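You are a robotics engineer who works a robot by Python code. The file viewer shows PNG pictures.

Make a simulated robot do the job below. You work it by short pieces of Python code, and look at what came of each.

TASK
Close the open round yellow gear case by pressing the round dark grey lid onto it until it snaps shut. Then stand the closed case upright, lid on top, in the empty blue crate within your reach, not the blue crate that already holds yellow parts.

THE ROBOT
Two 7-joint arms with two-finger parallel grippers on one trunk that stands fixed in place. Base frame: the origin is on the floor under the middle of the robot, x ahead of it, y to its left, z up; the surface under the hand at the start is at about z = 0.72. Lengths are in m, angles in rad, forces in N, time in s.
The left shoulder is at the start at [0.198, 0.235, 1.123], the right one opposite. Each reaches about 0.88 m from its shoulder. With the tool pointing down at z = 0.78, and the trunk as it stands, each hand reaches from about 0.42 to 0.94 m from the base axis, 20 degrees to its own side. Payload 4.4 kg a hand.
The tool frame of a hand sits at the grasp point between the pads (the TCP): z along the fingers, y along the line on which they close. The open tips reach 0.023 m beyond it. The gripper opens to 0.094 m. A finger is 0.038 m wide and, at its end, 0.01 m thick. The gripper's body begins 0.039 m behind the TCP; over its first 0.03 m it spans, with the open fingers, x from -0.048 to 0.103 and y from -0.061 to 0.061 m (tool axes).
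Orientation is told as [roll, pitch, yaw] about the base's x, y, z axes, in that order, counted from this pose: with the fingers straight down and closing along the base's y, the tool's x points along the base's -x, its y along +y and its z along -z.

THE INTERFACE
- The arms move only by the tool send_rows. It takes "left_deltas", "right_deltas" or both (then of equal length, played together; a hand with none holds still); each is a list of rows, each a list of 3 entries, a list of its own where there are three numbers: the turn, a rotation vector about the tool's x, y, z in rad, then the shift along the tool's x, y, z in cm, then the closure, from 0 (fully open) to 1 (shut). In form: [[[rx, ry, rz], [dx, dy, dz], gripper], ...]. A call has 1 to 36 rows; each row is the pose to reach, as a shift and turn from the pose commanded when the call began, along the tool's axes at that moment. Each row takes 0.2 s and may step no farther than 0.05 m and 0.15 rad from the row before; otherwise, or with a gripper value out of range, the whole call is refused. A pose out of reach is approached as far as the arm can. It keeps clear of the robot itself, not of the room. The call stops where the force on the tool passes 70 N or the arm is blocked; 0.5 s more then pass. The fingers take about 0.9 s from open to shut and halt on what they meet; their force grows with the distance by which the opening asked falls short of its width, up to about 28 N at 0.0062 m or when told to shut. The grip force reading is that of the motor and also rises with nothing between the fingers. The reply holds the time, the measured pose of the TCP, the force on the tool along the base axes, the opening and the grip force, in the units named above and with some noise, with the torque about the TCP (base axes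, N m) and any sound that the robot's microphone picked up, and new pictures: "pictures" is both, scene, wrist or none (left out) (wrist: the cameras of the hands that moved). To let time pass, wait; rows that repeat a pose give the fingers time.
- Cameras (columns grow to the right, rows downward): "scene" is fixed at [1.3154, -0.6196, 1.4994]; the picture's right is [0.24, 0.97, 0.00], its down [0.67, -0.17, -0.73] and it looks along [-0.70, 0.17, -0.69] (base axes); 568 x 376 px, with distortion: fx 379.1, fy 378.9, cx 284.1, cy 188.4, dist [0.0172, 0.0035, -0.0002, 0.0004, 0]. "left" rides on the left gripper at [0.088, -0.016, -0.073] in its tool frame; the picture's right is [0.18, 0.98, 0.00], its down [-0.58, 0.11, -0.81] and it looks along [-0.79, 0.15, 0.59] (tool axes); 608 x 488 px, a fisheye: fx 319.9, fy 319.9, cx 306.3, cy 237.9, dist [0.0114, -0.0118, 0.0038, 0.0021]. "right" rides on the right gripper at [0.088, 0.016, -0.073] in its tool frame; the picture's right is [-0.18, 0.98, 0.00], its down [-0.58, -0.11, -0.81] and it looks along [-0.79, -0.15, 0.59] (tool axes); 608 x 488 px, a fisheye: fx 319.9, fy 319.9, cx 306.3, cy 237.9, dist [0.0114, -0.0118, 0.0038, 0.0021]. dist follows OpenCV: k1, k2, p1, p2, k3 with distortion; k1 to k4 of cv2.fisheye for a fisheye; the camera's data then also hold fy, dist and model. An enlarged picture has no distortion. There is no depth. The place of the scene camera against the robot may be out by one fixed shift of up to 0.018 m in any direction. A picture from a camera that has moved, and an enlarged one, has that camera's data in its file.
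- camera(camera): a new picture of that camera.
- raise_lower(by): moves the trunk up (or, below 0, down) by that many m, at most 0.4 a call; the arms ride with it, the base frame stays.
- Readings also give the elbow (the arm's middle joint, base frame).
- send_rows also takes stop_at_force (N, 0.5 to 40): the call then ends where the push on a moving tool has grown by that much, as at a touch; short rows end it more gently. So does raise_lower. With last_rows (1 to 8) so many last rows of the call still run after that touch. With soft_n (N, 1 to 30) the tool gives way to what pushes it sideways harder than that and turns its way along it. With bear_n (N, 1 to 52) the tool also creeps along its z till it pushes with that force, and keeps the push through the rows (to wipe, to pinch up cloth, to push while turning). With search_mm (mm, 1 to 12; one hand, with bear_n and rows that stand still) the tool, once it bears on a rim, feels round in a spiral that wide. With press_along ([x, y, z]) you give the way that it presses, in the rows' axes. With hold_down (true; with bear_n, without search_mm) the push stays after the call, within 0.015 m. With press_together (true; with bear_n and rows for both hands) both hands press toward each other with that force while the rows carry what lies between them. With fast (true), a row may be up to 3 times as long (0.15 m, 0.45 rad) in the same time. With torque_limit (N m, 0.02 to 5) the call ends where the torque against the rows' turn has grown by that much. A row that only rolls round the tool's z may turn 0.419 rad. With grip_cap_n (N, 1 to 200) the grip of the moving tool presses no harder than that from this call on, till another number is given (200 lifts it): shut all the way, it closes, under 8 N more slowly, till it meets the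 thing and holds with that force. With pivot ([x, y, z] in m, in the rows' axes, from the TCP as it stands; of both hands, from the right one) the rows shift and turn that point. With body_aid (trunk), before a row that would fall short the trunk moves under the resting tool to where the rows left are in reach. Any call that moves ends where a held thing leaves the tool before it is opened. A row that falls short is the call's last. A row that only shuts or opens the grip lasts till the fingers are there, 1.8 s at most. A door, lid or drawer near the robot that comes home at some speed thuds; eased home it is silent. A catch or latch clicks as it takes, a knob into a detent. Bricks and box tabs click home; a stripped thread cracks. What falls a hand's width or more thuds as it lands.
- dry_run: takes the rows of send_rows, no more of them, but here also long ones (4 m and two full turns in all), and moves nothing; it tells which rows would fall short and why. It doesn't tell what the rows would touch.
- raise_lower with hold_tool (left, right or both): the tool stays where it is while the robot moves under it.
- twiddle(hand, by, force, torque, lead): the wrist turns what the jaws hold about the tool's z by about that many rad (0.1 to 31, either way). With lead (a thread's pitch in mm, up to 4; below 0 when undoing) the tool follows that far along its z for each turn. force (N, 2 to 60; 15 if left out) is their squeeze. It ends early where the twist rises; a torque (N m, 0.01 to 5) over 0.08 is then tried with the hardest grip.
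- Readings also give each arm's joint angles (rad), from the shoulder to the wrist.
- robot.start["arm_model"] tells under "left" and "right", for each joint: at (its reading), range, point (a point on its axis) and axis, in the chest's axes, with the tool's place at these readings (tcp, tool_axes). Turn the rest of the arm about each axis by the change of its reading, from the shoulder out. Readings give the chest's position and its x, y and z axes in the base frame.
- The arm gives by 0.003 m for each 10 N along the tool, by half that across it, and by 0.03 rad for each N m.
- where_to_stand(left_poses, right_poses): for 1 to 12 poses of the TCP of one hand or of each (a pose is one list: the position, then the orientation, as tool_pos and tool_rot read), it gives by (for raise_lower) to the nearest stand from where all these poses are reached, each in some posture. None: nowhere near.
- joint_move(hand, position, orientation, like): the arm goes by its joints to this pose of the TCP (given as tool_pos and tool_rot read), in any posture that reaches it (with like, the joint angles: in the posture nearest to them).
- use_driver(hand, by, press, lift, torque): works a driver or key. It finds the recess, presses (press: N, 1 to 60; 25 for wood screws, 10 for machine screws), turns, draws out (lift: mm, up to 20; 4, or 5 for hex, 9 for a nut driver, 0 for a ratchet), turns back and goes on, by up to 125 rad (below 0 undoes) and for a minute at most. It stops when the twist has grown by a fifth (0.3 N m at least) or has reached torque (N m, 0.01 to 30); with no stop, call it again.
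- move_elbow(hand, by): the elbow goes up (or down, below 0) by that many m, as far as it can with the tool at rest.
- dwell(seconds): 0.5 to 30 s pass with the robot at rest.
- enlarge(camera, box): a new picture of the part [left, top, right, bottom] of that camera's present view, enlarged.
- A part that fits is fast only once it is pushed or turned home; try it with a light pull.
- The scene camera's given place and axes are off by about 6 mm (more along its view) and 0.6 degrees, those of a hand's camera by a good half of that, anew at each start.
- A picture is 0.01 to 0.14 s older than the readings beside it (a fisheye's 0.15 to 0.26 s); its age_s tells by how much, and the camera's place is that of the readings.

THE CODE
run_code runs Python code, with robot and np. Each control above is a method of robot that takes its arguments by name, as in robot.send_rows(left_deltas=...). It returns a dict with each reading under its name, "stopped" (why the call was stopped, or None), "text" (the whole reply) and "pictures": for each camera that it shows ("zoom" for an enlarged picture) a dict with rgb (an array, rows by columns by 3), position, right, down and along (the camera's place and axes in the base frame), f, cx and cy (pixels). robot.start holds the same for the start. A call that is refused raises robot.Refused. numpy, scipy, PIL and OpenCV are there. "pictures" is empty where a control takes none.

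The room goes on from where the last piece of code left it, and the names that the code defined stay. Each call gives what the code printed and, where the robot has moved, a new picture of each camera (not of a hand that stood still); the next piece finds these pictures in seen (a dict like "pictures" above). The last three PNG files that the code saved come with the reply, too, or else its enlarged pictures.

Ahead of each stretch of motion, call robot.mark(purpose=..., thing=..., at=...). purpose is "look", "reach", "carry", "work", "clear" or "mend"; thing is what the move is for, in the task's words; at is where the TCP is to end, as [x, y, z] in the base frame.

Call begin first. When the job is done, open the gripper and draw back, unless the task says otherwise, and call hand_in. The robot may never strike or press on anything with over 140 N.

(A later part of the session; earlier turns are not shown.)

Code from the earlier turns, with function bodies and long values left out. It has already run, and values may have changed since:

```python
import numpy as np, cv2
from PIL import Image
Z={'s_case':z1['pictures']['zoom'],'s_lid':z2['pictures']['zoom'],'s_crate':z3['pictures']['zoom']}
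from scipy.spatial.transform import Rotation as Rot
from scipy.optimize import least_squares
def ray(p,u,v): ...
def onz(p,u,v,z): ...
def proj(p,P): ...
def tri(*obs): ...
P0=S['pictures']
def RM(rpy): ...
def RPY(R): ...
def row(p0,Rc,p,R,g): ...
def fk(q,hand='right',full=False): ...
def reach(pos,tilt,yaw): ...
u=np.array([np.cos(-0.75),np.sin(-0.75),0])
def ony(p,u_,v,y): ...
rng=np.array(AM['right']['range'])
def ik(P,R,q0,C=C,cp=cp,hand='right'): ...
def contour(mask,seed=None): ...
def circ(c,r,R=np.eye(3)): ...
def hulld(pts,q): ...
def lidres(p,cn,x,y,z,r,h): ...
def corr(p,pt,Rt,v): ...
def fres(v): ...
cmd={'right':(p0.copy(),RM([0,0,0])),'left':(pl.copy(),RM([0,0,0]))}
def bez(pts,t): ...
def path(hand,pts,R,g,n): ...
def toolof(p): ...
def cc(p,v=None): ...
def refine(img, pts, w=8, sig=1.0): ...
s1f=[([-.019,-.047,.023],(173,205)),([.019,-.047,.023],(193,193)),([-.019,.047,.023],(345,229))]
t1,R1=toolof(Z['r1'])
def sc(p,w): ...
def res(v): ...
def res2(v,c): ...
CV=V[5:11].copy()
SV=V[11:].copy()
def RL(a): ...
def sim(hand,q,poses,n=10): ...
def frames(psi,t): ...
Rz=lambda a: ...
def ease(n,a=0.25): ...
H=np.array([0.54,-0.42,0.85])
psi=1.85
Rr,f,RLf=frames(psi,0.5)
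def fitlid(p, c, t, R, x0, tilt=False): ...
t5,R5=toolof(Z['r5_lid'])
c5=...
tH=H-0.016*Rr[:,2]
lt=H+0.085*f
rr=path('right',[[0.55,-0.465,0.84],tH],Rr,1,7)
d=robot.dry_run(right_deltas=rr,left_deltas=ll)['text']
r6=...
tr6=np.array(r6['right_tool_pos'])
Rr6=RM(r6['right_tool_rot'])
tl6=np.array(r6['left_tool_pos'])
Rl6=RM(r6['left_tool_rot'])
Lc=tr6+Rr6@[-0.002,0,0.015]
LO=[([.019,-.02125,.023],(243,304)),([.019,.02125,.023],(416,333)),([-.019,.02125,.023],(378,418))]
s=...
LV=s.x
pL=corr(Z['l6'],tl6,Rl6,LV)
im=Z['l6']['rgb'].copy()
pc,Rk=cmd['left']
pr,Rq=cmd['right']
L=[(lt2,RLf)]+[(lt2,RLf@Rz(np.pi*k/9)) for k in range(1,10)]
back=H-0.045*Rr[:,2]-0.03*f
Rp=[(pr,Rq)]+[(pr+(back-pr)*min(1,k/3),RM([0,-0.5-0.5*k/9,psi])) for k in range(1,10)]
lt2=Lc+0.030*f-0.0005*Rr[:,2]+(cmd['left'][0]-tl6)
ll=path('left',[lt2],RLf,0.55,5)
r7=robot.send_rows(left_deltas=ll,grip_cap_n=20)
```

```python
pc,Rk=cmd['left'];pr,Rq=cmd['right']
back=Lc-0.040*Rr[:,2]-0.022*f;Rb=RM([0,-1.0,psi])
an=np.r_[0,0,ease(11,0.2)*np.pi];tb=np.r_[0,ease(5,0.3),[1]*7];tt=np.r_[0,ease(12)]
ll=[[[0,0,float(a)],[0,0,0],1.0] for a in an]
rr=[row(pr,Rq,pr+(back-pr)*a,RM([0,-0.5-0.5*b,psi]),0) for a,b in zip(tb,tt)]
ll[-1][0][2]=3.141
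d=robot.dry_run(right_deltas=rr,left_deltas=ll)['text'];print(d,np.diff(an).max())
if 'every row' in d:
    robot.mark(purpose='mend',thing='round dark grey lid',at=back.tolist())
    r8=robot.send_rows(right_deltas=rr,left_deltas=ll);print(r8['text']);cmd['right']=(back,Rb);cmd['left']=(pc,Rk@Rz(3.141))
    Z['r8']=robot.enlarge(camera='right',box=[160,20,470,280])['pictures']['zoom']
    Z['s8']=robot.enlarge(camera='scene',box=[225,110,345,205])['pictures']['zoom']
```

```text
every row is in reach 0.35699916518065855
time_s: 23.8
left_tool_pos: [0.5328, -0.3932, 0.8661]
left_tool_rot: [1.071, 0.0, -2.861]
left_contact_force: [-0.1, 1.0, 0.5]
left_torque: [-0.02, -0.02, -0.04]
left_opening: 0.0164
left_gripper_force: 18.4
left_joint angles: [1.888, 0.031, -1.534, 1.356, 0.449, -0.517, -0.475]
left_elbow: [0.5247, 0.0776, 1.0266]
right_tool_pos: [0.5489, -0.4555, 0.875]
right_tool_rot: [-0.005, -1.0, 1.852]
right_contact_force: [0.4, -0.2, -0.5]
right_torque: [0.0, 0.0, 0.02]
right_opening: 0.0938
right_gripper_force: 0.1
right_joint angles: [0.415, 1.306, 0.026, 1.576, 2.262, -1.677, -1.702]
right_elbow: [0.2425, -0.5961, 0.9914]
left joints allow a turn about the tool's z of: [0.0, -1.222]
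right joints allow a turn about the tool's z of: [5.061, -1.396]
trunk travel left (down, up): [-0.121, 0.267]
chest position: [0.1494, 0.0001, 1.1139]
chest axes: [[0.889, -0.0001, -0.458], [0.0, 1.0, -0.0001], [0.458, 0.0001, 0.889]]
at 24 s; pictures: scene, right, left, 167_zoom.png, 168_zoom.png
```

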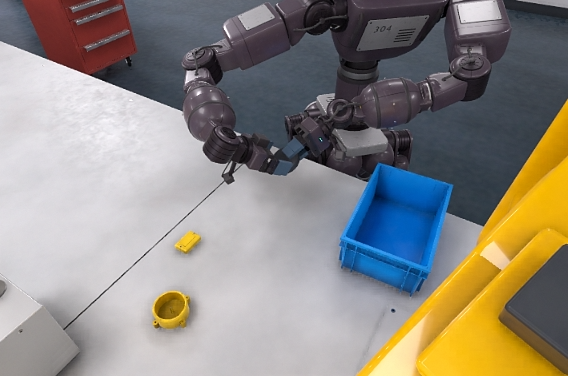

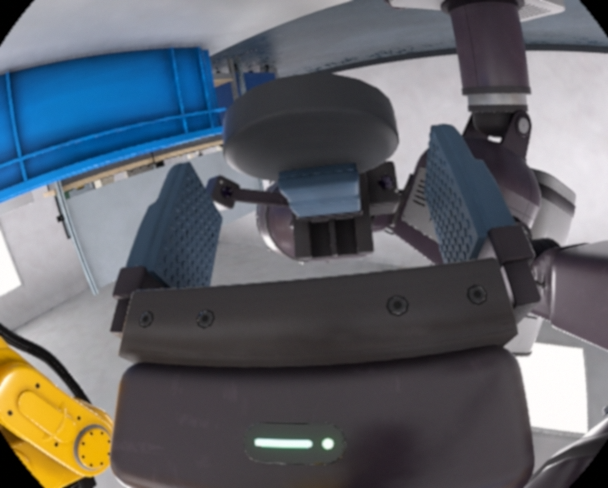

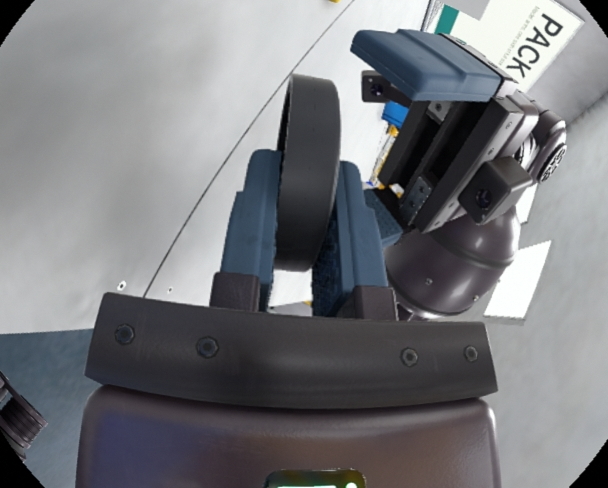

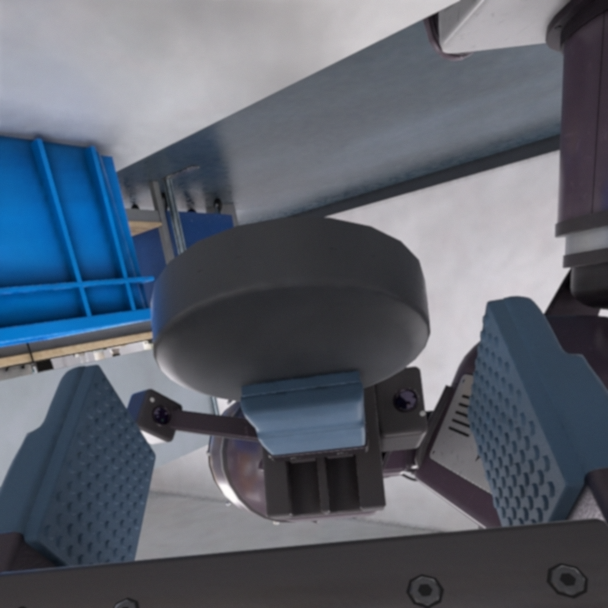

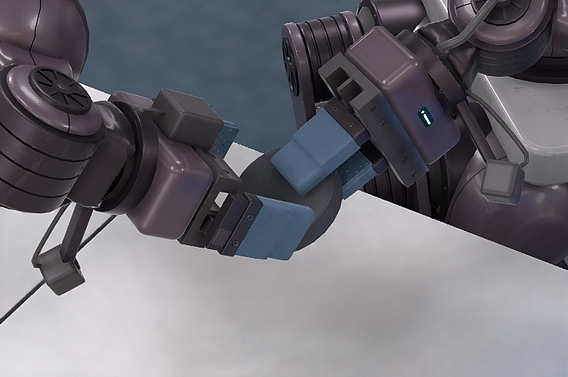

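```python
def lidpts(cen,Rl): # Rl z: from the closed side to the open side
    return np.r_[circ(cen+0.0083*Rl[:,2],0.0395,Rl),circ(cen-0.0068*Rl[:,2],0.0395,Rl),circ(cen-0.0083*Rl[:,2],0.038,Rl)]
t8,R8=toolof(Z['r8']);tl8=np.array(r8['left_tool_pos']);Rl8=RM(r8['left_tool_rot'])
c8=np.array([(153,290),(165,262),(192,242),(232,227),(280,217),(322,216),(368,224),(402,241),(420,264),(428,300),(430,325),(420,352),(395,375),(152,335),(158,360),(185,385),(225,397)],float)
s=least_squares(lambda v:hulld(proj(cc(Z['r8']),lidpts(v,Rr)),c8),Lc,x_scale=0.001);print(s.x,s.fun.std(),Rr.T@(s.x-t8))
Lk=tl8+0.030*Rl8[:,2];print(Lk,Rr.T@(Lk-t8))
Ln=(s.x+Lk)/2
if np.linalg.norm(s.x-Lk)<0.005:
    tg=Ln-0.0115*Rr[:,2]-0.003*f+(cmd['right'][0]-t8)
    rr=path('right',[tg],Rb,0,4);rr.append([rr[-1][0],rr[-1][1],1.0])
    d=robot.dry_run(right_deltas=rr)['text'];print(d)
    if 'every row' in d:
        robot.mark(purpose='mend',thing='round dark grey lid',at=tg.tolist())
        r9=robot.send_rows(right_deltas=rr,grip_cap_n=200);print(r9['text']);cmd['right']=(tg,Rb)
        Z['r9']=robot.enlarge(camera='right',box=[160,50,470,280])['pictures']['zoom']
        Z['l9']=robot.enlarge(camera='left',box=[180,20,510,330])['pictures']['zoom']
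        Z['s9']=robot.enlarge(camera='scene',box=[225,110,345,205])['pictures']['zoom']
```

```text
[ 0.5431 -0.4194  0.849 ] 1.6736019678420888 [-0.0211 -0.0009  0.0416]
[ 0.5401 -0.4185  0.8517] [-0.0239  0.0017  0.0401]
every row is in reach
time_s: 26.0
left_tool_pos: [0.5314, -0.3927, 0.867]
left_tool_rot: [1.071, -0.003, -2.866]
left_contact_force: [-3.1, 0.7, 0.7]
left_torque: [-0.02, -0.02, -0.07]
left_opening: 0.0164
left_gripper_force: 18.8
left_joint angles: [1.89, 0.033, -1.532, 1.36, 0.449, -0.517, -0.473]
left_elbow: [0.527, 0.0794, 1.0237]
right_tool_pos: [0.5409, -0.4246, 0.861]
right_tool_rot: [-0.003, -1.0, 1.85]
right_contact_force: [3.4, -0.2, 0.2]
right_torque: [-0.01, 0.0, 0.0]
right_opening: 0.0785
right_gripper_force: 27.9
right_joint angles: [0.391, 1.285, 0.007, 1.665, 2.239, -1.597, -1.669]
right_elbow: [0.2361, -0.5955, 0.98]
right joints allow a turn about the tool's z of: [5.061, -1.571]
trunk travel left (down, up): [-0.121, 0.267]
chest position: [0.1502, -0.0005, 1.1122]
chest axes: [[0.8881, 0.0, -0.4596], [0.0, 1.0, 0.0], [0.4596, 0.0, 0.8881]]
at 26 s; pictures: scene, right, 172_zoom.png, 173_zoom.png, 174_zoom.png
```

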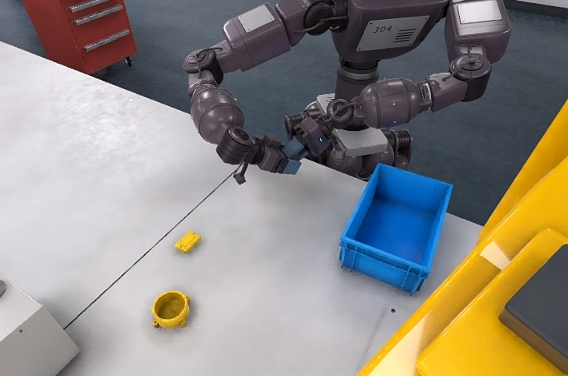

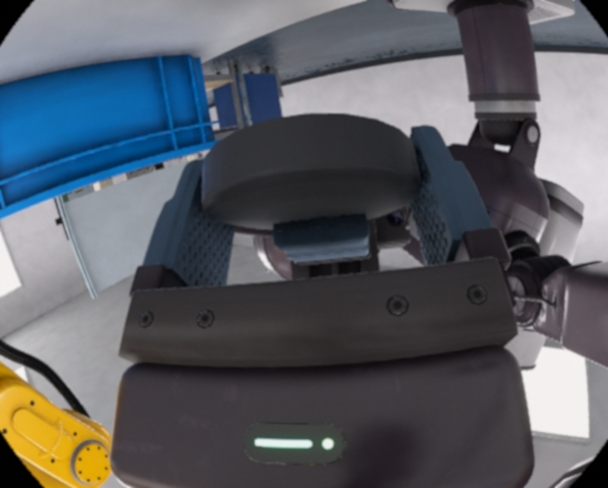

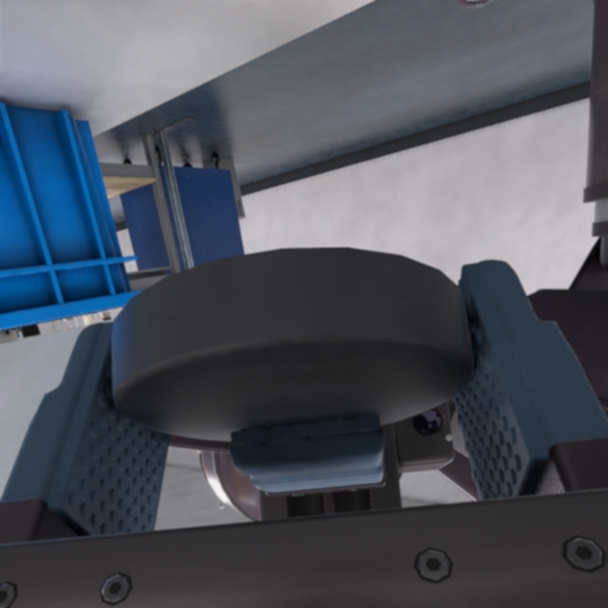

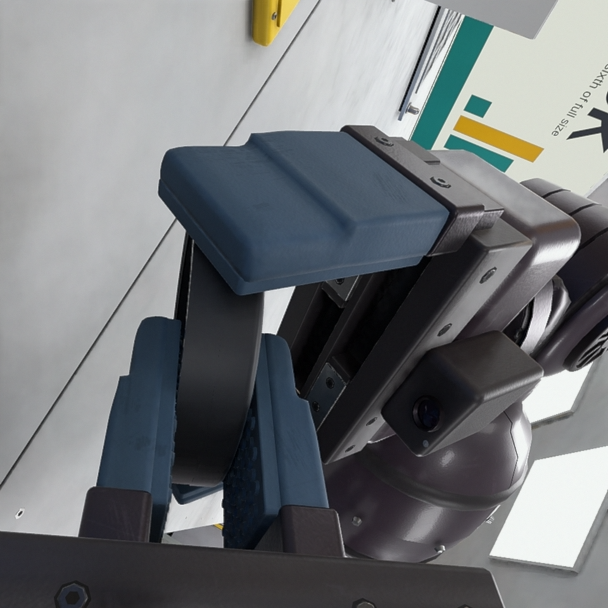

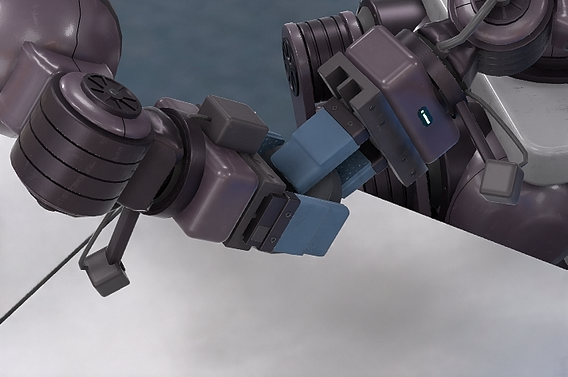

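```python
pc,Rk=cmd['left'];pr,Rq=cmd['right']
park=np.array([0.67,0.17,1.10]);Rpk=Rz(0.45)@Rk
mid=np.array([0.755,-0.665,0.80]);yawc=-0.5
tl=np.r_[0,ease(22,0.22),1];trr=np.r_[0,0,0,0,ease(20,0.12)];tv=np.r_[0,0,0,0,ease(14),[1]*6]
ll=[row(pc,Rk,bez([pc,pc+0.22*f,park],t),Rz(0.45*max(0,(t-0.15)/0.85))@Rk,0.62) for t in tl]
rr=[row(pr,Rq,bez([pr,[0.62,-0.54,0.80],mid],t),RM([0,-1+0.5*v,psi+(yawc-psi)*t]),1) for t,v in zip(trr,tv)]
def steps(rows):
    P=np.array([[0,0,0]]+[r[1] for r in rows])/100;Q=Rot.from_rotvec([[0,0,0]]+[r[0] for r in rows])
    return np.linalg.norm(np.diff(P,axis=0),axis=1).max(),(Q[:-1].inv()*Q[1:]).magnitude().max()
print(steps(ll),steps(rr),[np.round(r[1],1) for r in ll[:8]],[np.round(r[0],2) for r in rr[3:8]])
d=robot.dry_run(right_deltas=rr,left_deltas=ll)['text'];print(d)
```

```text
(np.float64(0.04593808139029164), np.float64(0.03085150143973697)) (np.float64(0.020212689771892996), np.float64(0.14174809468537578)) [array([0., 0., 0.]), array([ 0. , -0. , -0.3]), array([ 0. , -0. , -1.1]), array([ 0.1, -0. , -2.4]), array([ 0.3, -0. , -4.3]), array([ 0.7, -0.1, -6.9]), array([ 1.3, -0.1, -9.7]), array([  2.1,  -0.2, -12.6])] [array([0., 0., 0.]), array([0.02, 0.01, 0.02]), array([0.09, 0.03, 0.06]), array([0.2 , 0.06, 0.14]), array([0.3 , 0.11, 0.22])]
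every row is in reach
at 26 s; pictures: scene
```

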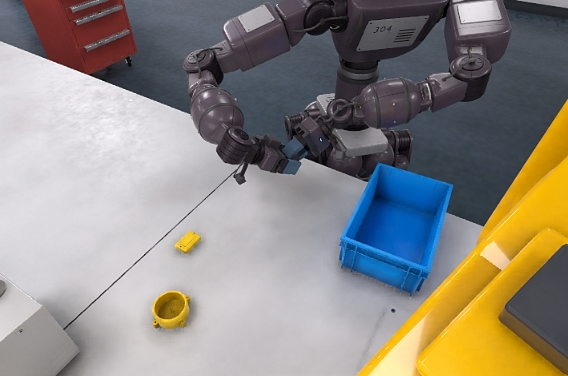

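```python
robot.mark(purpose='carry',thing='round dark grey lid',at=mid.tolist())
r10=robot.send_rows(right_deltas=rr,left_deltas=ll);print(r10['text'])
Rcs=RM([0,-0.5,yawc]);cmd['right']=(mid,Rcs);cmd['left']=(park,Rpk)
Z['r10']=robot.enlarge(camera='right',box=[160,50,470,280])['pictures']['zoom']
Z['s10']=robot.enlarge(camera='scene',box=[120,220,280,340])['pictures']['zoom']
```

```text
time_s: 31.7
left_tool_pos: [0.6702, 0.1698, 1.1028]
left_tool_rot: [1.075, -0.002, -2.415]
left_contact_force: [0.3, -0.8, -0.8]
left_torque: [-0.03, -0.02, -0.01]
left_opening: 0.0356
left_gripper_force: 0.1
left_joint angles: [2.073, 1.611, -1.491, 2.201, 1.374, -0.401, -1.091]
left_elbow: [0.3736, 0.5528, 1.2188]
right_tool_pos: [0.7543, -0.6637, 0.8001]
right_tool_rot: [-0.001, -0.506, -0.498]
right_contact_force: [0.0, -0.1, 0.1]
right_torque: [-0.01, -0.03, 0.01]
right_opening: 0.0785
right_gripper_force: 27.6
right_joint angles: [0.918, 1.278, -0.447, 1.073, 1.1, -0.965, 0.494]
right_elbow: [0.35, -0.5631, 1.0004]
left joints allow a turn about the tool's z of: [1.92, -4.014]
right joints allow a turn about the tool's z of: [3.84, -3.491]
trunk travel left (down, up): [-0.121, 0.267]
chest position: [0.1488, -0.0005, 1.1138]
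chest axes: [[0.8895, 0.0, -0.457], [-0.0001, 1.0, -0.0001], [0.457, 0.0001, 0.8895]]
at 32 s; pictures: scene, right, left, 179_zoom.png, 180_zoom.png
```

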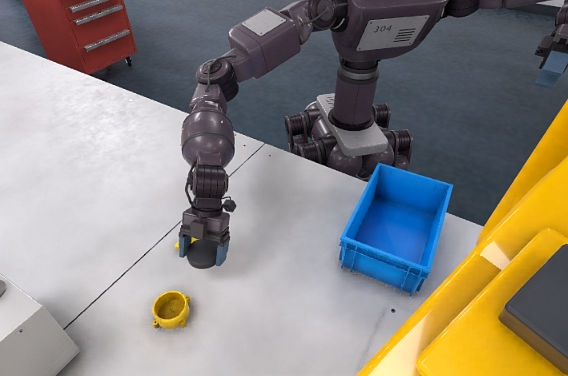

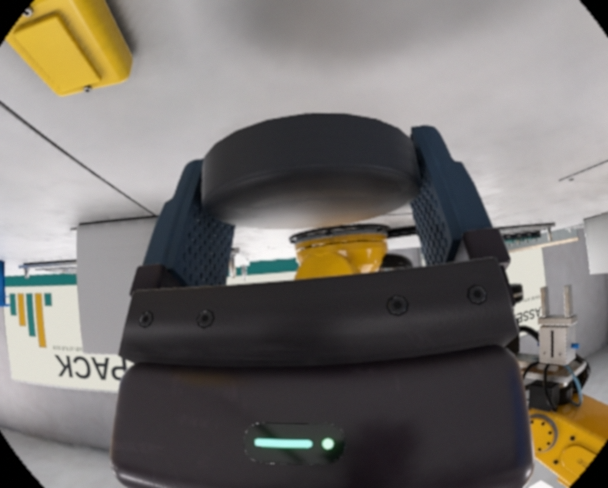

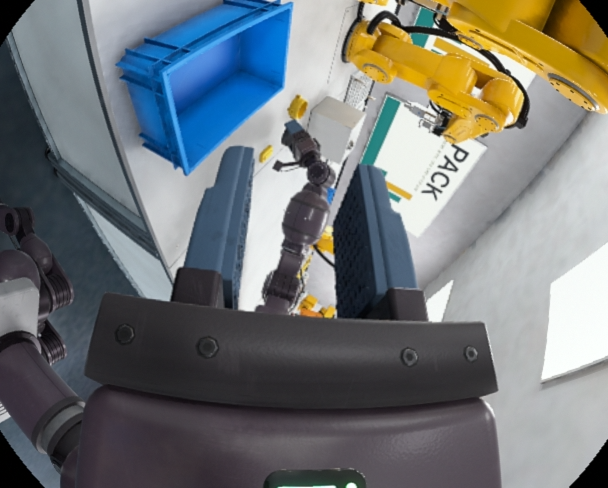

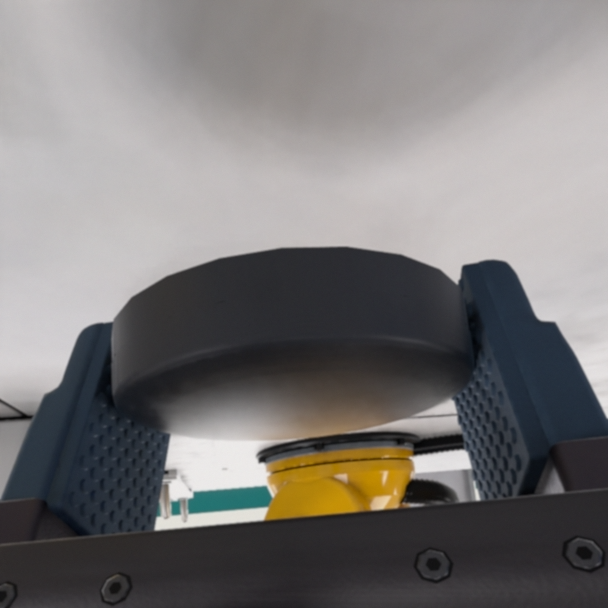

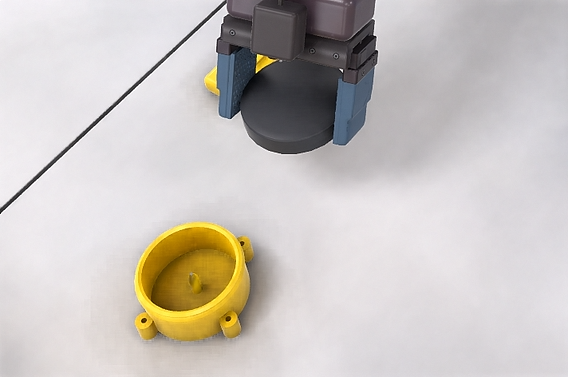

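```python
robot.mark(purpose='carry',thing='round dark grey lid',at=mid.tolist())
r11=robot.raise_lower(by=-0.12,hold_tool='right');print(r11['text'])
pr=np.array(r11['right_tool_pos']);Rq=RM(r11['right_tool_rot'])
for yw in (-0.42,-0.5,-0.6):
  for dd in (0,0.01,0.02,0.03):
    P=np.array([0.849,-0.755,0.755])+dd*u
    print(yw,dd,robot.dry_run(right_deltas=[row(pr,Rq,P+[0,0,0.04],RM([0,-0.5,yw]),1),row(pr,Rq,P,RM([0,-0.5,yw]),1)])['text'][:130])
```

```text
time_s: 39.7
left_tool_pos: [0.6698, 0.17, 0.983]
left_tool_rot: [1.073, -0.001, -2.414]
left_contact_force: [-0.4, -0.1, 0.8]
left_torque: [0.01, -0.01, -0.03]
left_opening: 0.0356
left_gripper_force: 0.1
left_joint angles: [1.693, 1.773, -0.552, 2.417, 1.339, -0.642, -1.004]
left_elbow: [0.4123, 0.5856, 1.0281]
right_tool_pos: [0.754, -0.6638, 0.8005]
right_tool_rot: [-0.002, -0.502, -0.498]
right_contact_force: [0.3, 0.1, 0.4]
right_torque: [-0.02, 0.0, 0.02]
right_opening: 0.0785
right_gripper_force: 27.9
right_joint angles: [0.312, 1.787, 0.335, 1.442, 1.417, -0.927, 0.656]
right_elbow: [0.3464, -0.6031, 1.0088]
trunk travel left (down, up): [-0.001, 0.387]
chest position: [0.2279, 0.0004, 0.9946]
chest axes: [[0.6428, 0.0, -0.766], [0.0, 1.0, 0.0], [0.766, 0.0, 0.6428]]
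-0.42 0 every row is in reach
-0.42 0.01 every row is in reach
-0.42 0.02 right hand would fall short: row 2 (row 2: the arm is stretched; short by 0.021 m and 0.0 rad; no clear posture reaches the last p
-0.42 0.03 right hand would fall short: row 1, 2 (row 1: the arm is stretched; short by 0.009 m and 0.0 rad; no clear posture reaches the las
-0.5 0 every row is in reach
-0.5 0.01 every row is in reach
-0.5 0.02 right hand would fall short: row 2 (row 2: the arm is stretched; short by 0.01 m and 0.0 rad; another posture of the arm reaches t
-0.5 0.03 right hand would fall short: row 1, 2 (row 1: the arm is stretched; short by 0.007 m and 0.0 rad; no clear posture reaches the las
-0.6 0 every row is in reach
-0.6 0.01 every row is in reach
-0.6 0.02 every row is in reach
-0.6 0.03 right hand would fall short: row 1, 2 (row 1: the arm is stretched; short by 0.005 m and 0.0 rad; no clear posture reaches the las
at 40 s; pictures: scene, left
```

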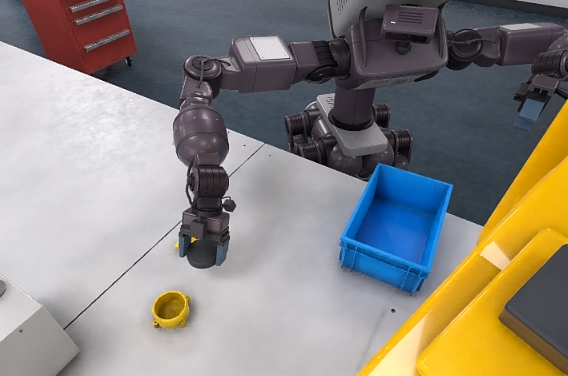

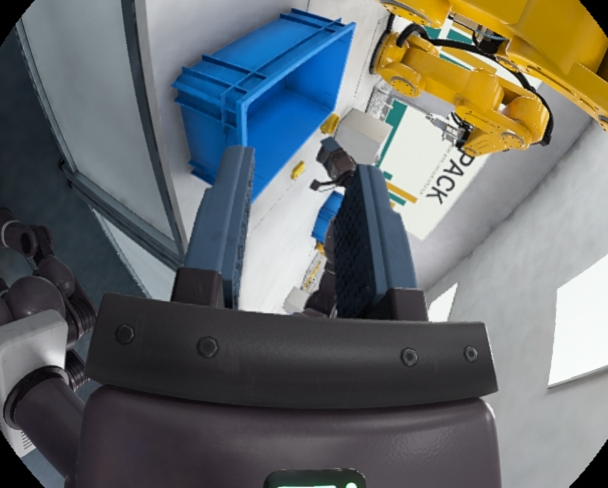

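```python
t10,R10=toolof(Z['r10'])
Rrel=RM([0,-0.5,0]).T@RM([0,0,0]) # lid frame in the tool frame
c10=np.array([(131,297),(170,275),(218,258),(280,248),(346,247),(400,255),(440,269),(112,340),(113,385),(125,413),(160,430),(210,439),(270,440),(340,432),(400,419),(445,399),(468,378)],float)
def inhand(p,c,t,R,free=True):
    def rs(v): return hulld(proj(p,lidpts(t+R@Rrel@v[:3],R@Rrel@Rot.from_rotvec([v[3]*free,v[4]*free,0]).as_matrix())),c)
    s=least_squares(rs,[-0.003,0,0.0115,0,0],x_scale=0.001,loss='soft_l1');return s.x,s.fun.std()
print(inhand(cc(Z['r10']),c10,t10,R10),inhand(cc(Z['r10']),c10,t10,R10,False))
Kc=np.array([0.8512,-0.7562,0.751]);fw=np.array([np.cos(yawc),np.sin(yawc),0])
hov=np.r_[(Kc-0.003*fw)[:2],0.793]
rr=path('right',[hov],Rcs,1,7)
robot.mark(purpose='carry',thing='round dark grey lid',at=hov.tolist())
r12=robot.send_rows(right_deltas=rr);print(r12['text']);cmd['right']=(hov,Rcs)
Z['r12']=robot.enlarge(camera='right',box=[170,0,450,240])['pictures']['zoom']
Z['s12']=robot.enlarge(camera='scene',box=[115,255,215,340])['pictures']['zoom']
Z['l12']=robot.enlarge(camera='left',box=[290,85,380,175])['pictures']['zoom']
```

```text
(array([-0.0016, -0.0005,  0.0125, -0.0067, -0.0152]), np.float64(1.0429890473985481)) (array([-0.0009, -0.0003,  0.0125,  0.    ,  0.    ]), np.float64(1.4852167568192507))
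time_s: 41.8
left_tool_pos: [0.6702, 0.1698, 0.9826]
left_tool_rot: [1.069, -0.003, -2.412]
left_contact_force: [-0.3, 0.3, -0.9]
left_torque: [-0.02, 0.0, -0.01]
left_opening: 0.0356
left_gripper_force: 0.0
left_joint angles: [1.695, 1.773, -0.552, 2.417, 1.339, -0.644, -1.004]
left_elbow: [0.4123, 0.5856, 1.0281]
right_tool_pos: [0.8463, -0.7538, 0.7911]
right_tool_rot: [0.002, -0.502, -0.499]
right_contact_force: [0.1, -0.4, 0.0]
right_torque: [0.02, -0.01, 0.01]
right_opening: 0.0785
right_gripper_force: 28.2
right_joint angles: [-0.901, 2.452, 0.688, 0.281, 2.841, -0.857, -0.213]
right_elbow: [0.5161, -0.4958, 0.9801]
right joints allow a turn about the tool's z of: [0.0, 0.0]
trunk travel left (down, up): [-0.001, 0.387]
chest position: [0.2283, 0.0004, 0.9942]
chest axes: [[0.6418, 0.0001, -0.7669], [0.0, 1.0, 0.0001], [0.7669, 0.0, 0.6418]]
at 42 s; pictures: scene, right, 197_zoom.png, 198_zoom.png, 199_zoom.png
```

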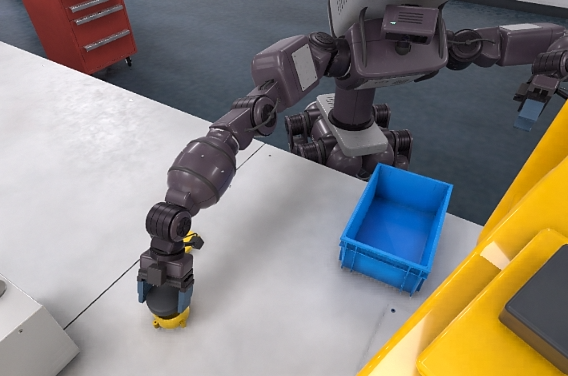

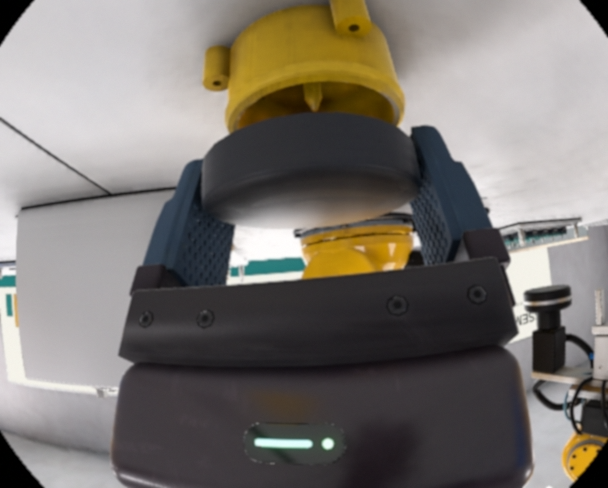

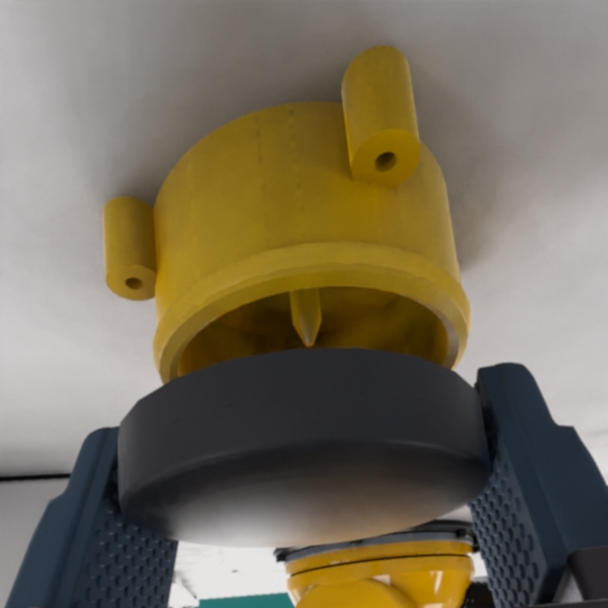

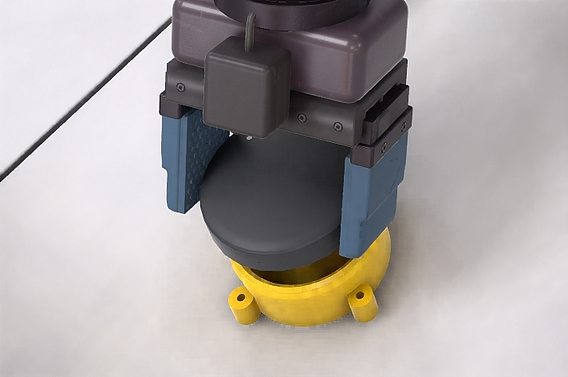

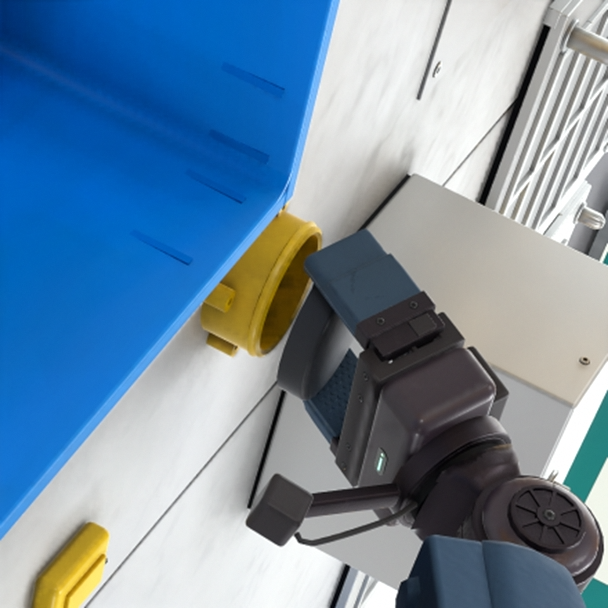

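```python
t12,R12=toolof(Z['r12']);print(t12,RPY(R12))
def lug(v,k): a=v[3]+k*np.pi/2;return np.array([v[0]+v[2]*np.cos(a),v[1]+v[2]*np.sin(a),v[4]])
LUG=[('s_case',0,(345,261)),('s_case',1,(372,110)),('s_case',3,(176,264)),('s12',0,(360,296)),('s12',3,(241,297)),('r12',1,(385.5,161)),('r12',2,(133,283)),('r1_case',1,(366,295)),('r1_case',2,(189,323)),('r_case',1,(362,457)),('r_case',2,(212,455)),('r3_case',0,(480,301))]
in_r=np.array([(177,370),(185,345),(210,322),(250,301),(290,291),(335,286),(380,290),(420,303),(443,324),(448,345)],float)
in_s=np.array([(171,182),(178,150),(205,110),(245,85),(290,77),(330,89),(355,118),(360,145),(350,185),(322,221),(280,242),(240,246),(200,235),(178,210)],float)
lid_r=np.array([(137,402),(177,377),(233,358),(296,348),(362,348),(418,357),(455,373),(119,440),(118,490),(135,522),(180,540),(230,547),(300,546),(370,538),(430,520),(470,498)],float)
lid_s=np.array([(200,200),(203,222),(215,246),(238,264),(270,271),(300,267),(330,254),(205,175),(222,153),(300,133),(330,145)],float)
def cam(k,v): return sc(Z[k],v[18:24]) if k[0]=='s' else cc(Z[k],v[12:18])
def ba(v):
    o=[(proj(cam(k,v),lug(v,i))[0]-b)/(1 if k in('s_case','s12','r12') else 6) for k,i,b in LUG]
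    o+=[hulld(proj(cam(k,v),circ([v[0],v[1],v[5]],v[6])),c)/1.5 for k,c in (('r12',in_r),('s_case',in_s))]
    Rl=R12@Rrel@Rot.from_rotvec([v[10],v[11],0]).as_matrix()
    o+=[hulld(proj(cam(k,v),lidpts(v[7:10],Rl)),c)/1.5 for k,c in (('r12',lid_r),('s12',lid_s[:9]))]
    o+=[v[10:12]/0.015,fres(v[12:18]),v[18:21]/0.012,v[21:24]/0.008]
    o+=[(proj(cam('s1',v),t1+R1@np.array(a))[0]-b)/2 for a,b in s1f]
    o+=[(proj(cam('s12',v),t12+R12@np.array(a))[0]-b)/2 for a,b in [([-.019,-.0393,.023],(186,212)),([-.019,.0393,.023],(339,254))]]
    return np.concatenate(o)
s=least_squares(ba,np.r_[0.851,-0.756,0.0405,0.57,0.734,0.751,0.033,0.849,-0.755,0.779,0,0,CV,SV],x_scale=0.001,loss='soft_l1');B=s.x
print(B,s.cost);print(np.round(s.fun,1))
Cov=np.linalg.inv(s.jac.T@s.jac);print('case-lid',B[:2]-B[7:9],[np.sqrt(Cov[i,i]+Cov[i+7,i+7]-2*Cov[i,i+7]) for i in (0,1)],'gap',B[9]-0.0083-B[5])
pr,Rq=cmd['right'];off=np.r_[B[:2]-B[7:9],0]
for dz in (0.02,0.035,0.045,0.055):
  for ex in (0,0.004):
    print(dz,ex,robot.dry_run(right_deltas=[row(pr,Rq,pr+off+ex*u-[0,0,dz*k/8],Rq,1) for k in range(1,9)])['text'][:200])
```

```text
[ 0.8446 -0.7549  0.7934] [ 0.0009 -0.4993 -0.5005]
[ 0.8514 -0.7539  0.0406  0.5663  0.736   0.754   0.032   0.8463 -0.7564
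  0.7803 -0.008  -0.0253  0.0009 -0.0032 -0.0018  0.0018 -0.0041  0.0072
  0.0014  0.0027  0.0079  0.0029 -0.0062  0.0012] 18.105611792215736
[ 0.   0.4  0.2  0.6  0.3  0.6  0.1 -0.8 -0.   0.5  0.   0.4 -0.3 -0.1
  0.5  0.5  0.3  0.5 -0.3 -0.5 -0.5 -0.5 -0.6  0.7 -0.3  0.3 -0.1  0.3
 -0.3 -0.1 -0.4 -0.  -0.1 -0.2  0.  -0.7 -0.1  0.1  0.3  0.  -0.2 -0.3
  0.3  1.5  0.6 -0.3  0.7  0.1 -0.3 -0.3 -0.1 -0.  -0.2  0.2  0.3  0.2
  1.8 -1.1 -0.8  0.4  0.7  1.4 -0.2 -0.9 -0.5  0.9  0.7 -0.2 -0.5 -0.5
 -0.1 -0.9 -3.3 -0.5 -1.7  1.3  0.6 -0.2 -0.3 -0.6  1.  -0.3 -0.6  0.3
 -1.1 -0.6  0.4 -0.8  1.4  0.1  0.2  0.7  0.4 -0.8  0.2  0.4  0.1  0.7
 -0.3 -1.6  0.2  0.4  0.3 -0.  -0.9]
case-lid [0.0051 0.0025] [np.float64(0.0003013441998003549), np.float64(0.0002920347889595749)] gap 0.01803244527815695
0.02 0 right hand would fall short: row 1, 2, 3, 4, 5, 6, 7, 8 (row 1: the arm is stretched; short by 0.007 m and 0.0 rad; another posture of the arm reaches the last pose; with body_aid the robot looks for 
0.02 0.004 right hand would fall short: row 1, 2, 3, 4, 5, 6, 7, 8 (row 1: the arm is stretched; short by 0.01 m and 0.0 rad; another posture of the arm reaches the last pose; with body_aid the robot looks for a
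0.035 0 right hand would fall short: row 1, 2, 3, 4, 5, 6, 7, 8 (row 1: the arm is stretched; short by 0.008 m and 0.0 rad; another posture of the arm reaches the last pose; with body_aid the robot looks for 
0.035 0.004 right hand would fall short: row 1, 2, 3, 4, 5, 6, 7, 8 (row 1: the arm is stretched; short by 0.01 m and 0.0 rad; another posture of the arm reaches the last pose; with body_aid the robot looks for a
0.045 0 right hand would fall short: row 1, 2, 3, 4, 5, 6, 7, 8 (row 1: the arm is stretched; short by 0.008 m and 0.0 rad; another posture of the arm reaches the last pose; with body_aid the robot looks for 
0.045 0.004 right hand would fall short: row 1, 2, 3, 4, 5, 6, 7, 8 (row 1: the arm is stretched; short by 0.011 m and 0.0 rad; another posture of the arm reaches the last pose; with body_aid the robot looks for 
0.055 0 right hand would fall short: row 1, 2, 3, 4, 5, 6, 7, 8 (row 1: the arm is stretched; short by 0.009 m and 0.0 rad; another posture of the arm reaches the last pose; with body_aid the robot looks for 
0.055 0.004 right hand would fall short: row 1, 2, 3, 4, 5, 6, 7, 8 (row 1: the arm is stretched; short by 0.012 m and 0.0 rad; another posture of the arm reaches the last pose; with body_aid the robot looks for
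at 42 s; pictures: scene
```

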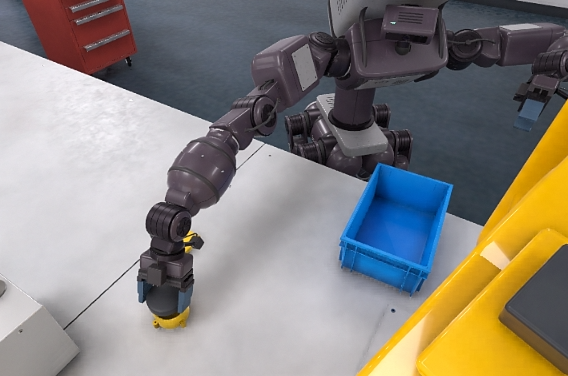

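```python
C2=np.array(r12['chest axes']).T;cp2=np.array(r12['chest position']);q12=np.array(r12['right_joint angles'])
Pf,Rf=fk(q12);print(C2@Pf+cp2)
def ikj(P,R,q,j1):
    def f_(x):
        a,b=fk(np.r_[j1,x]);return np.r_[(a-P)*10,Rot.from_matrix(b.T@R).as_rotvec()*5]
    s=least_squares(f_,np.clip(q[1:],rng[1:,0]+1e-3,rng[1:,1]-1e-3),bounds=(rng[1:,0],rng[1:,1]));return np.r_[j1,s.x],np.linalg.norm(s.fun[:3])/10
q=q12.copy()
for j1 in np.arange(-0.9,2.5,0.2):
    q,e=ikj(Pf,Rf,q,j1);print(q,round(e,4),C2@fk(q,full=True)[2][3]+cp2)
```

```text
[ 0.8445 -0.7537  0.7921]
[-0.9     2.4525  0.6816  0.2811  2.8472 -0.8567 -0.214 ] 0.0 [ 0.5133 -0.4951  0.9819]
[-0.7     2.3992  0.4692  0.5124  2.8623 -0.7423 -0.1741] 0.0081 [ 0.5038 -0.5048  1.02  ]
[-0.5     2.3731  0.2706  0.7017  2.8623 -0.6508 -0.1409] 0.0214 [ 0.4946 -0.5089  1.0524]
[-0.3     2.3632  0.0776  0.8684  2.8623 -0.5743 -0.1199] 0.0385 [ 0.484  -0.5104  1.0822]
[-0.1     2.3035  0.0006  1.0161  2.6551 -0.534   0.0021] 0.0583 [ 0.4592 -0.5238  1.1027]
[ 0.1     2.1858  0.0004  1.1262  2.2945 -0.5644  0.2014] 0.0755 [ 0.4229 -0.5494  1.1021]
[ 0.3     2.0474  0.0003  1.194   1.9782 -0.6507  0.3399] 0.0863 [ 0.3893 -0.5749  1.0803]
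[ 0.5     1.8972  0.0002  1.2187  1.7227 -0.7716  0.4   ] 0.0884 [ 0.3668 -0.5941  1.0403]
[ 0.7     1.7475  0.0001  1.2     1.5147 -0.9051  0.3965] 0.0812 [ 0.3618 -0.6022  0.9911]
[ 0.9     1.61    0.0001  1.1385  1.3386 -1.0328  0.3474] 0.0659 [ 0.3755 -0.5979  0.9446]
[ 1.1     1.4924  0.0001  1.0347  1.1834 -1.1389  0.2654] 0.045 [ 0.4042 -0.5834  0.9104]
[ 1.3     1.3983  0.0001  0.8882  1.0428 -1.2101  0.1583] 0.0215 [ 0.4417 -0.5625  0.894 ]
[ 1.5     1.3761 -0.1371  0.7056  1.037  -1.1934  0.0669] 0.0 [ 0.4754 -0.5457  0.9073]
[ 1.7     1.5458 -0.8626  0.7184  1.5403 -0.9945  0.1331] 0.0 [ 0.4691 -0.5572  0.9606]
[ 1.9     1.5863 -1.2694  0.7257  1.7542 -0.9063  0.1259] 0.0 [ 0.4729 -0.5556  0.9842]
[ 2.1     1.5946 -1.6337  0.7276  1.9363 -0.8365  0.1006] 0.0 [ 0.4788 -0.5513  1.0025]
[ 2.3     1.5769 -2.0057  0.7239  2.1433 -0.7694  0.0528] 0.0 [ 0.4874 -0.5442  1.0198]
at 42 s; pictures: none, as the robot has not moved
```

```python
off=np.r_[B[:2]-B[7:9],0]
up=np.array([0.832,-0.742,0.835]);tgt=np.r_[(t12+off)[:2],0.83]
qa,e=ik(up,Rcs,q12,C2,cp2);print(qa,e)
for j1 in (1.5,1.7,1.9,2.1):
    qb,e=ikj(C2.T@(tgt-cp2),C2.T@Rcs,np.array([j1,1.55,-0.9,0.72,1.54,-1,0.13]),j1);print(qb,e)
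    for t in (0.15,0.3,0.5,0.7,0.85):
        P,R,pts=fk(qa+(qb-qa)*t,full=True);print('   ',C2@P+cp2,RPY(C2@R),C2@pts[3]+cp2)
print(robot.dry_run(right_deltas=path('right',[up],Rcs,1,4))['text'])
print('box',onz(sc(P0['scene'],SV),78,350,0.719),onz(sc(P0['scene'],SV),43,305,0.86))
```

```text
[-0.4785  2.307   0.4924  0.6723  2.5587 -0.7626 -0.0328] 1.552759086268884e-05
[ 1.5     1.3694  0.0001  0.7705  0.9275 -1.2981  0.0739] 0.007869344101790587
    [ 0.7862 -0.8028  0.9121] [-0.0454 -0.57   -0.5215] [ 0.4351 -0.5491  1.0806]
    [ 0.7323 -0.8517  0.9386] [-0.0555 -0.5957 -0.5735] [ 0.3924 -0.5751  1.0738]
    [ 0.6882 -0.8843  0.9088] [-0.0296 -0.5716 -0.6391] [ 0.3616 -0.598   1.0279]
    [ 0.7067 -0.8675  0.8487] [ 0.0042 -0.518  -0.6426] [ 0.3759 -0.5987  0.9647]
    [ 0.7632 -0.8208  0.8196] [ 0.0148 -0.4928 -0.5907] [ 0.4165 -0.5807  0.926 ]
[ 1.7     1.5216 -0.6508  0.7026  1.3743 -1.1192  0.1191] 6.104230044249745e-12
    [ 0.7859 -0.8082  0.9163] [-0.0488 -0.5875 -0.5486] [ 0.4388 -0.5454  1.0849]
    [ 0.7297 -0.861   0.9436] [-0.0513 -0.6196 -0.6294] [ 0.3988 -0.5692  1.0836]
    [ 0.6843 -0.895   0.9098] [-0.0121 -0.5868 -0.7185] [ 0.3699 -0.592   1.0468]
    [ 0.7063 -0.8753  0.8455] [ 0.0255 -0.5168 -0.7131] [ 0.3839 -0.5954  0.9952]
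    [ 0.7669 -0.8256  0.8168] [ 0.0309 -0.485  -0.6334] [ 0.4219 -0.5818  0.9669]
[ 1.9     1.5846 -1.1055  0.7123  1.6282 -1.0151  0.1288] 6.97638101696185e-12
    [ 0.7835 -0.8123  0.919 ] [-0.0516 -0.5967 -0.5627] [ 0.4391 -0.5441  1.0881]
    [ 0.7237 -0.8681  0.9448] [-0.0484 -0.6309 -0.6604] [ 0.3988 -0.5675  1.0889]
    [ 0.6767 -0.9018  0.9045] [ 0.0003 -0.5905 -0.7619] [ 0.3705 -0.5902  1.0544]
    [ 0.7028 -0.8775  0.8359] [ 0.0402 -0.5116 -0.7483] [ 0.3863 -0.5938  1.0075]
    [ 0.7668 -0.8247  0.8097] [ 0.0418 -0.4794 -0.6526] [ 0.4245 -0.5807  0.9857]
[ 2.1     1.6041 -1.4779  0.7165  1.8091 -0.9416  0.1163] 1.286903185436441e-12
    [ 0.7794 -0.8179  0.9222] [-0.0535 -0.6057 -0.5755] [ 0.4379 -0.5441  1.0906]
    [ 0.7141 -0.8773  0.9452] [-0.0432 -0.6405 -0.6898] [ 0.3962 -0.5679  1.0916]
    [ 0.6656 -0.91    0.8949] [ 0.0155 -0.5893 -0.8021] [ 0.3689 -0.5906  1.0558]
    [ 0.6978 -0.8795  0.8208] [ 0.0569 -0.5008 -0.7777] [ 0.3888 -0.5928  1.0109]
    [ 0.7666 -0.8229  0.7988] [ 0.0539 -0.4703 -0.6665] [ 0.4294 -0.5783  0.9953]
every row is in reach
box [ 0.8857 -0.9463  0.719 ] [ 0.8585 -0.9616  0.86  ]
at 42 s; pictures: scene
```

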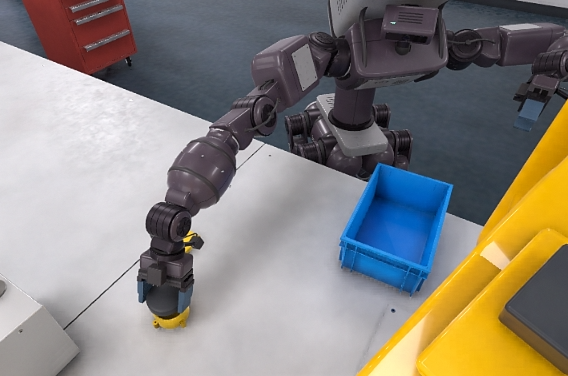

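```python
bk=np.array([0.765,-0.675,0.81])
rr=path('right',[[0.82,-0.73,0.81],bk],Rcs,1,7)
d=robot.dry_run(right_deltas=rr)['text'];print(d)
if 'every row' in d:
    robot.mark(purpose='mend',thing='round dark grey lid',at=bk.tolist())
    r13=robot.send_rows(right_deltas=rr);print(r13['text']);cmd['right']=(bk,Rcs)
    qa=np.array(r13['right_joint angles']);tgt=np.r_[(t12+off)[:2],0.80]
    for j1 in (1.6,1.75):
        qb,e=ikj(C2.T@(tgt-cp2),C2.T@Rcs,np.array([j1,1.55,-0.9,0.72,1.54,-1,0.13]),j1);print(qb,e)
        for t in (0.15,0.3,0.5,0.7,0.85):
            P,R,pts=fk(qa+(qb-qa)*t,full=True);print('   ',C2@P+cp2,RPY(C2@R),C2@pts[3]+cp2)
    q=qa.copy();Pf,Rf=fk(qa)
    for j1 in np.arange(qa[0],1.8,0.2):
        q,e=ikj(Pf,Rf,q,j1);print(q,round(e,4),C2@fk(q,full=True)[2][3]+cp2)
```

```text
every row is in reach
time_s: 43.7
left_tool_pos: [0.6703, 0.1698, 0.9825]
left_tool_rot: [1.069, -0.003, -2.412]
left_contact_force: [0.3, -0.1, 0.3]
left_torque: [-0.01, 0.04, 0.03]
left_opening: 0.0356
left_gripper_force: 0.2
left_joint angles: [1.695, 1.773, -0.552, 2.417, 1.337, -0.644, -1.004]
left_elbow: [0.4123, 0.5856, 1.0281]
right_tool_pos: [0.7645, -0.6755, 0.8095]
right_tool_rot: [-0.001, -0.5, -0.499]
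right_contact_force: [0.1, 0.2, 0.3]
right_torque: [0.01, -0.03, -0.01]
right_opening: 0.0785
right_gripper_force: 28.3
right_joint angles: [0.065, 1.899, 0.471, 1.361, 1.569, -0.836, 0.611]
right_elbow: [0.3627, -0.5936, 1.0461]
right joints allow a turn about the tool's z of: [2.269, -3.491]
trunk travel left (down, up): [-0.001, 0.387]
chest position: [0.2282, 0.0004, 0.9944]
chest axes: [[0.6423, 0.0, -0.7665], [0.0, 1.0, 0.0], [0.7665, 0.0, 0.6423]]
[ 1.6     1.4599 -0.4737  0.6871  1.2701 -1.1144  0.1043] 7.631521572941402e-16
    [ 0.7571 -0.726   0.8259] [-0.0107 -0.5522 -0.5495] [ 0.3535 -0.6004  1.0257]
    [ 0.7524 -0.7641  0.8279] [-0.0064 -0.574  -0.5937] [ 0.3533 -0.6036  1.0018]
    [ 0.7574 -0.7915  0.8141] [ 0.0066 -0.5673 -0.6251] [ 0.3695 -0.6006  0.9686]
    [ 0.7817 -0.792   0.7964] [ 0.0155 -0.5388 -0.6107] [ 0.4035 -0.5879  0.9428]
    [ 0.8121 -0.7771  0.7912] [ 0.0135 -0.5159 -0.5676] [ 0.4378 -0.5718  0.9334]
[ 1.75    1.5385 -0.8999  0.696   1.541  -1.0075  0.1261] 8.711546779034171e-13
    [ 0.7545 -0.7231  0.8141] [-0.     -0.5262 -0.5609] [ 0.3561 -0.5994  1.0277]
    [ 0.7498 -0.7575  0.8075] [ 0.0125 -0.5301 -0.6089] [ 0.3578 -0.6019  1.0066]
    [ 0.7571 -0.7803  0.7892] [ 0.0302 -0.5142 -0.6362] [ 0.3755 -0.5988  0.9788]
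    [ 0.7835 -0.7799  0.7757] [ 0.0361 -0.4944 -0.6139] [ 0.4089 -0.587   0.9597]
    [ 0.814  -0.7686  0.7789] [ 0.0264 -0.4895 -0.567 ] [ 0.4409 -0.5724  0.9561]
[ 0.065  1.899  0.471  1.361  1.569 -0.836  0.611] 0.0 [ 0.3633 -0.5936  1.0446]
[ 0.265   1.8781  0.299   1.3732  1.5451 -0.8598  0.612 ] 0.0 [ 0.3612 -0.596   1.0378]
[ 0.465   1.8076  0.1916  1.3859  1.4626 -0.9373  0.6068] 0.0 [ 0.3554 -0.6015  1.0151]
[ 0.665   1.6102  0.2507  1.3987  1.2466 -1.1493  0.5542] 0.0 [ 0.3489 -0.6056  0.9484]
[ 0.865   1.3521  0.4088  1.411   0.9618 -1.4111  0.4181] 0.0 [ 0.3631 -0.5856  0.8613]
[ 1.065   1.1105  0.5907  1.4223  0.6513 -1.6253  0.2147] 0.0 [ 0.4016 -0.5401  0.7918]
[ 1.265   0.9094  0.7796  1.4323  0.3244 -1.7569 -0.0323] 0.0 [ 0.4537 -0.4818  0.7548]
[ 1.465   0.755   0.9712  1.4406  0.0003 -1.7994 -0.2922] 0.0 [ 0.5084 -0.4231  0.7505]
[ 1.665   0.6467  1.164   1.4469 -0.2986 -1.7639 -0.5353] 0.0 [ 0.5583 -0.3717  0.7731]
at 44 s; pictures: scene, right
```

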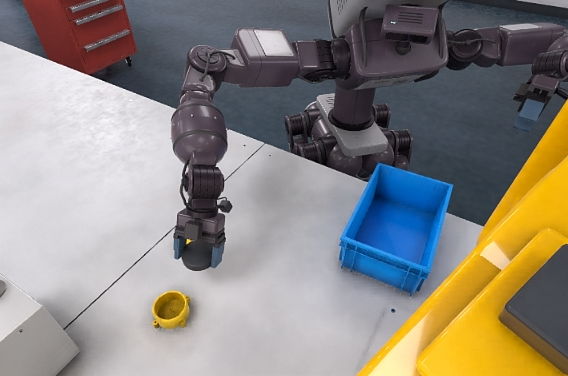

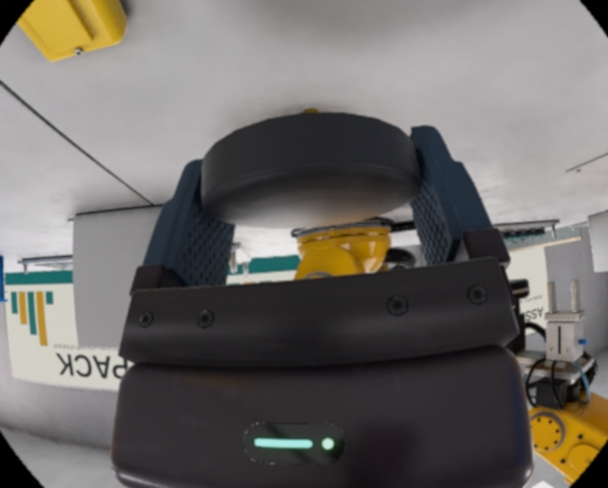

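```python
tgt=np.r_[(t12+off)[:2],0.83]
qb,e=ikj(C2.T@(tgt-cp2),C2.T@Rcs,np.array([1.68,1.55,-0.9,0.72,1.54,-1,0.13]),1.68);print(qb,e)
zs=[(C2@fk(qa+(qb-qa)*t)[0]+cp2)[2] for t in np.linspace(0,1,11)];print(np.array(zs))
if min(zs)>0.80 and e<1e-4:
    robot.mark(purpose='carry',thing='round dark grey lid',at=tgt.tolist())
    r14=robot.joint_move(hand='right',position=tgt.tolist(),orientation=[0,-0.5,yawc],like=qb.tolist());print(r14['text']);cmd['right']=(tgt,Rcs)
    for ex in (0,0.008):
        print(robot.dry_run(right_deltas=[row(tgt,Rcs,tgt+ex*u-[0,0,0.085*k/8],Rcs,1) for k in range(1,9)])['text'][:200])
```

```text
[ 1.68    1.5101 -0.5925  0.7014  1.3371 -1.134   0.1153] 1.1710090180710446e-15
[0.8083 0.8217 0.8284 0.8295 0.8263 0.8208 0.815  0.8111 0.8112 0.817
 0.83  ]
time_s: 48.4
left_tool_pos: [0.67, 0.17, 0.9828]
left_tool_rot: [1.073, -0.001, -2.416]
left_contact_force: [-0.4, -0.5, -0.2]
left_torque: [0.02, 0.0, 0.0]
left_opening: 0.0356
left_gripper_force: 0.0
left_joint angles: [1.695, 1.773, -0.552, 2.417, 1.339, -0.644, -1.004]
left_elbow: [0.4123, 0.5856, 1.0281]
right_tool_pos: [0.8495, -0.7528, 0.8287]
right_tool_rot: [0.002, -0.5, -0.503]
right_contact_force: [-0.6, -0.5, -0.5]
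right_torque: [0.02, -0.02, 0.01]
right_opening: 0.0785
right_gripper_force: 28.0
right_joint angles: [1.649, 1.501, -0.527, 0.71, 1.3, -1.148, 0.117]
right_elbow: [0.4745, -0.5543, 0.955]
trunk travel left (down, up): [-0.001, 0.387]
chest position: [0.2281, 0.0004, 0.9942]
chest axes: [[0.6419, 0.0, -0.7667], [0.0, 1.0, 0.0], [0.7667, 0.0, 0.6419]]
every row is in reach
every row is in reach
at 48 s; pictures: scene, right
```

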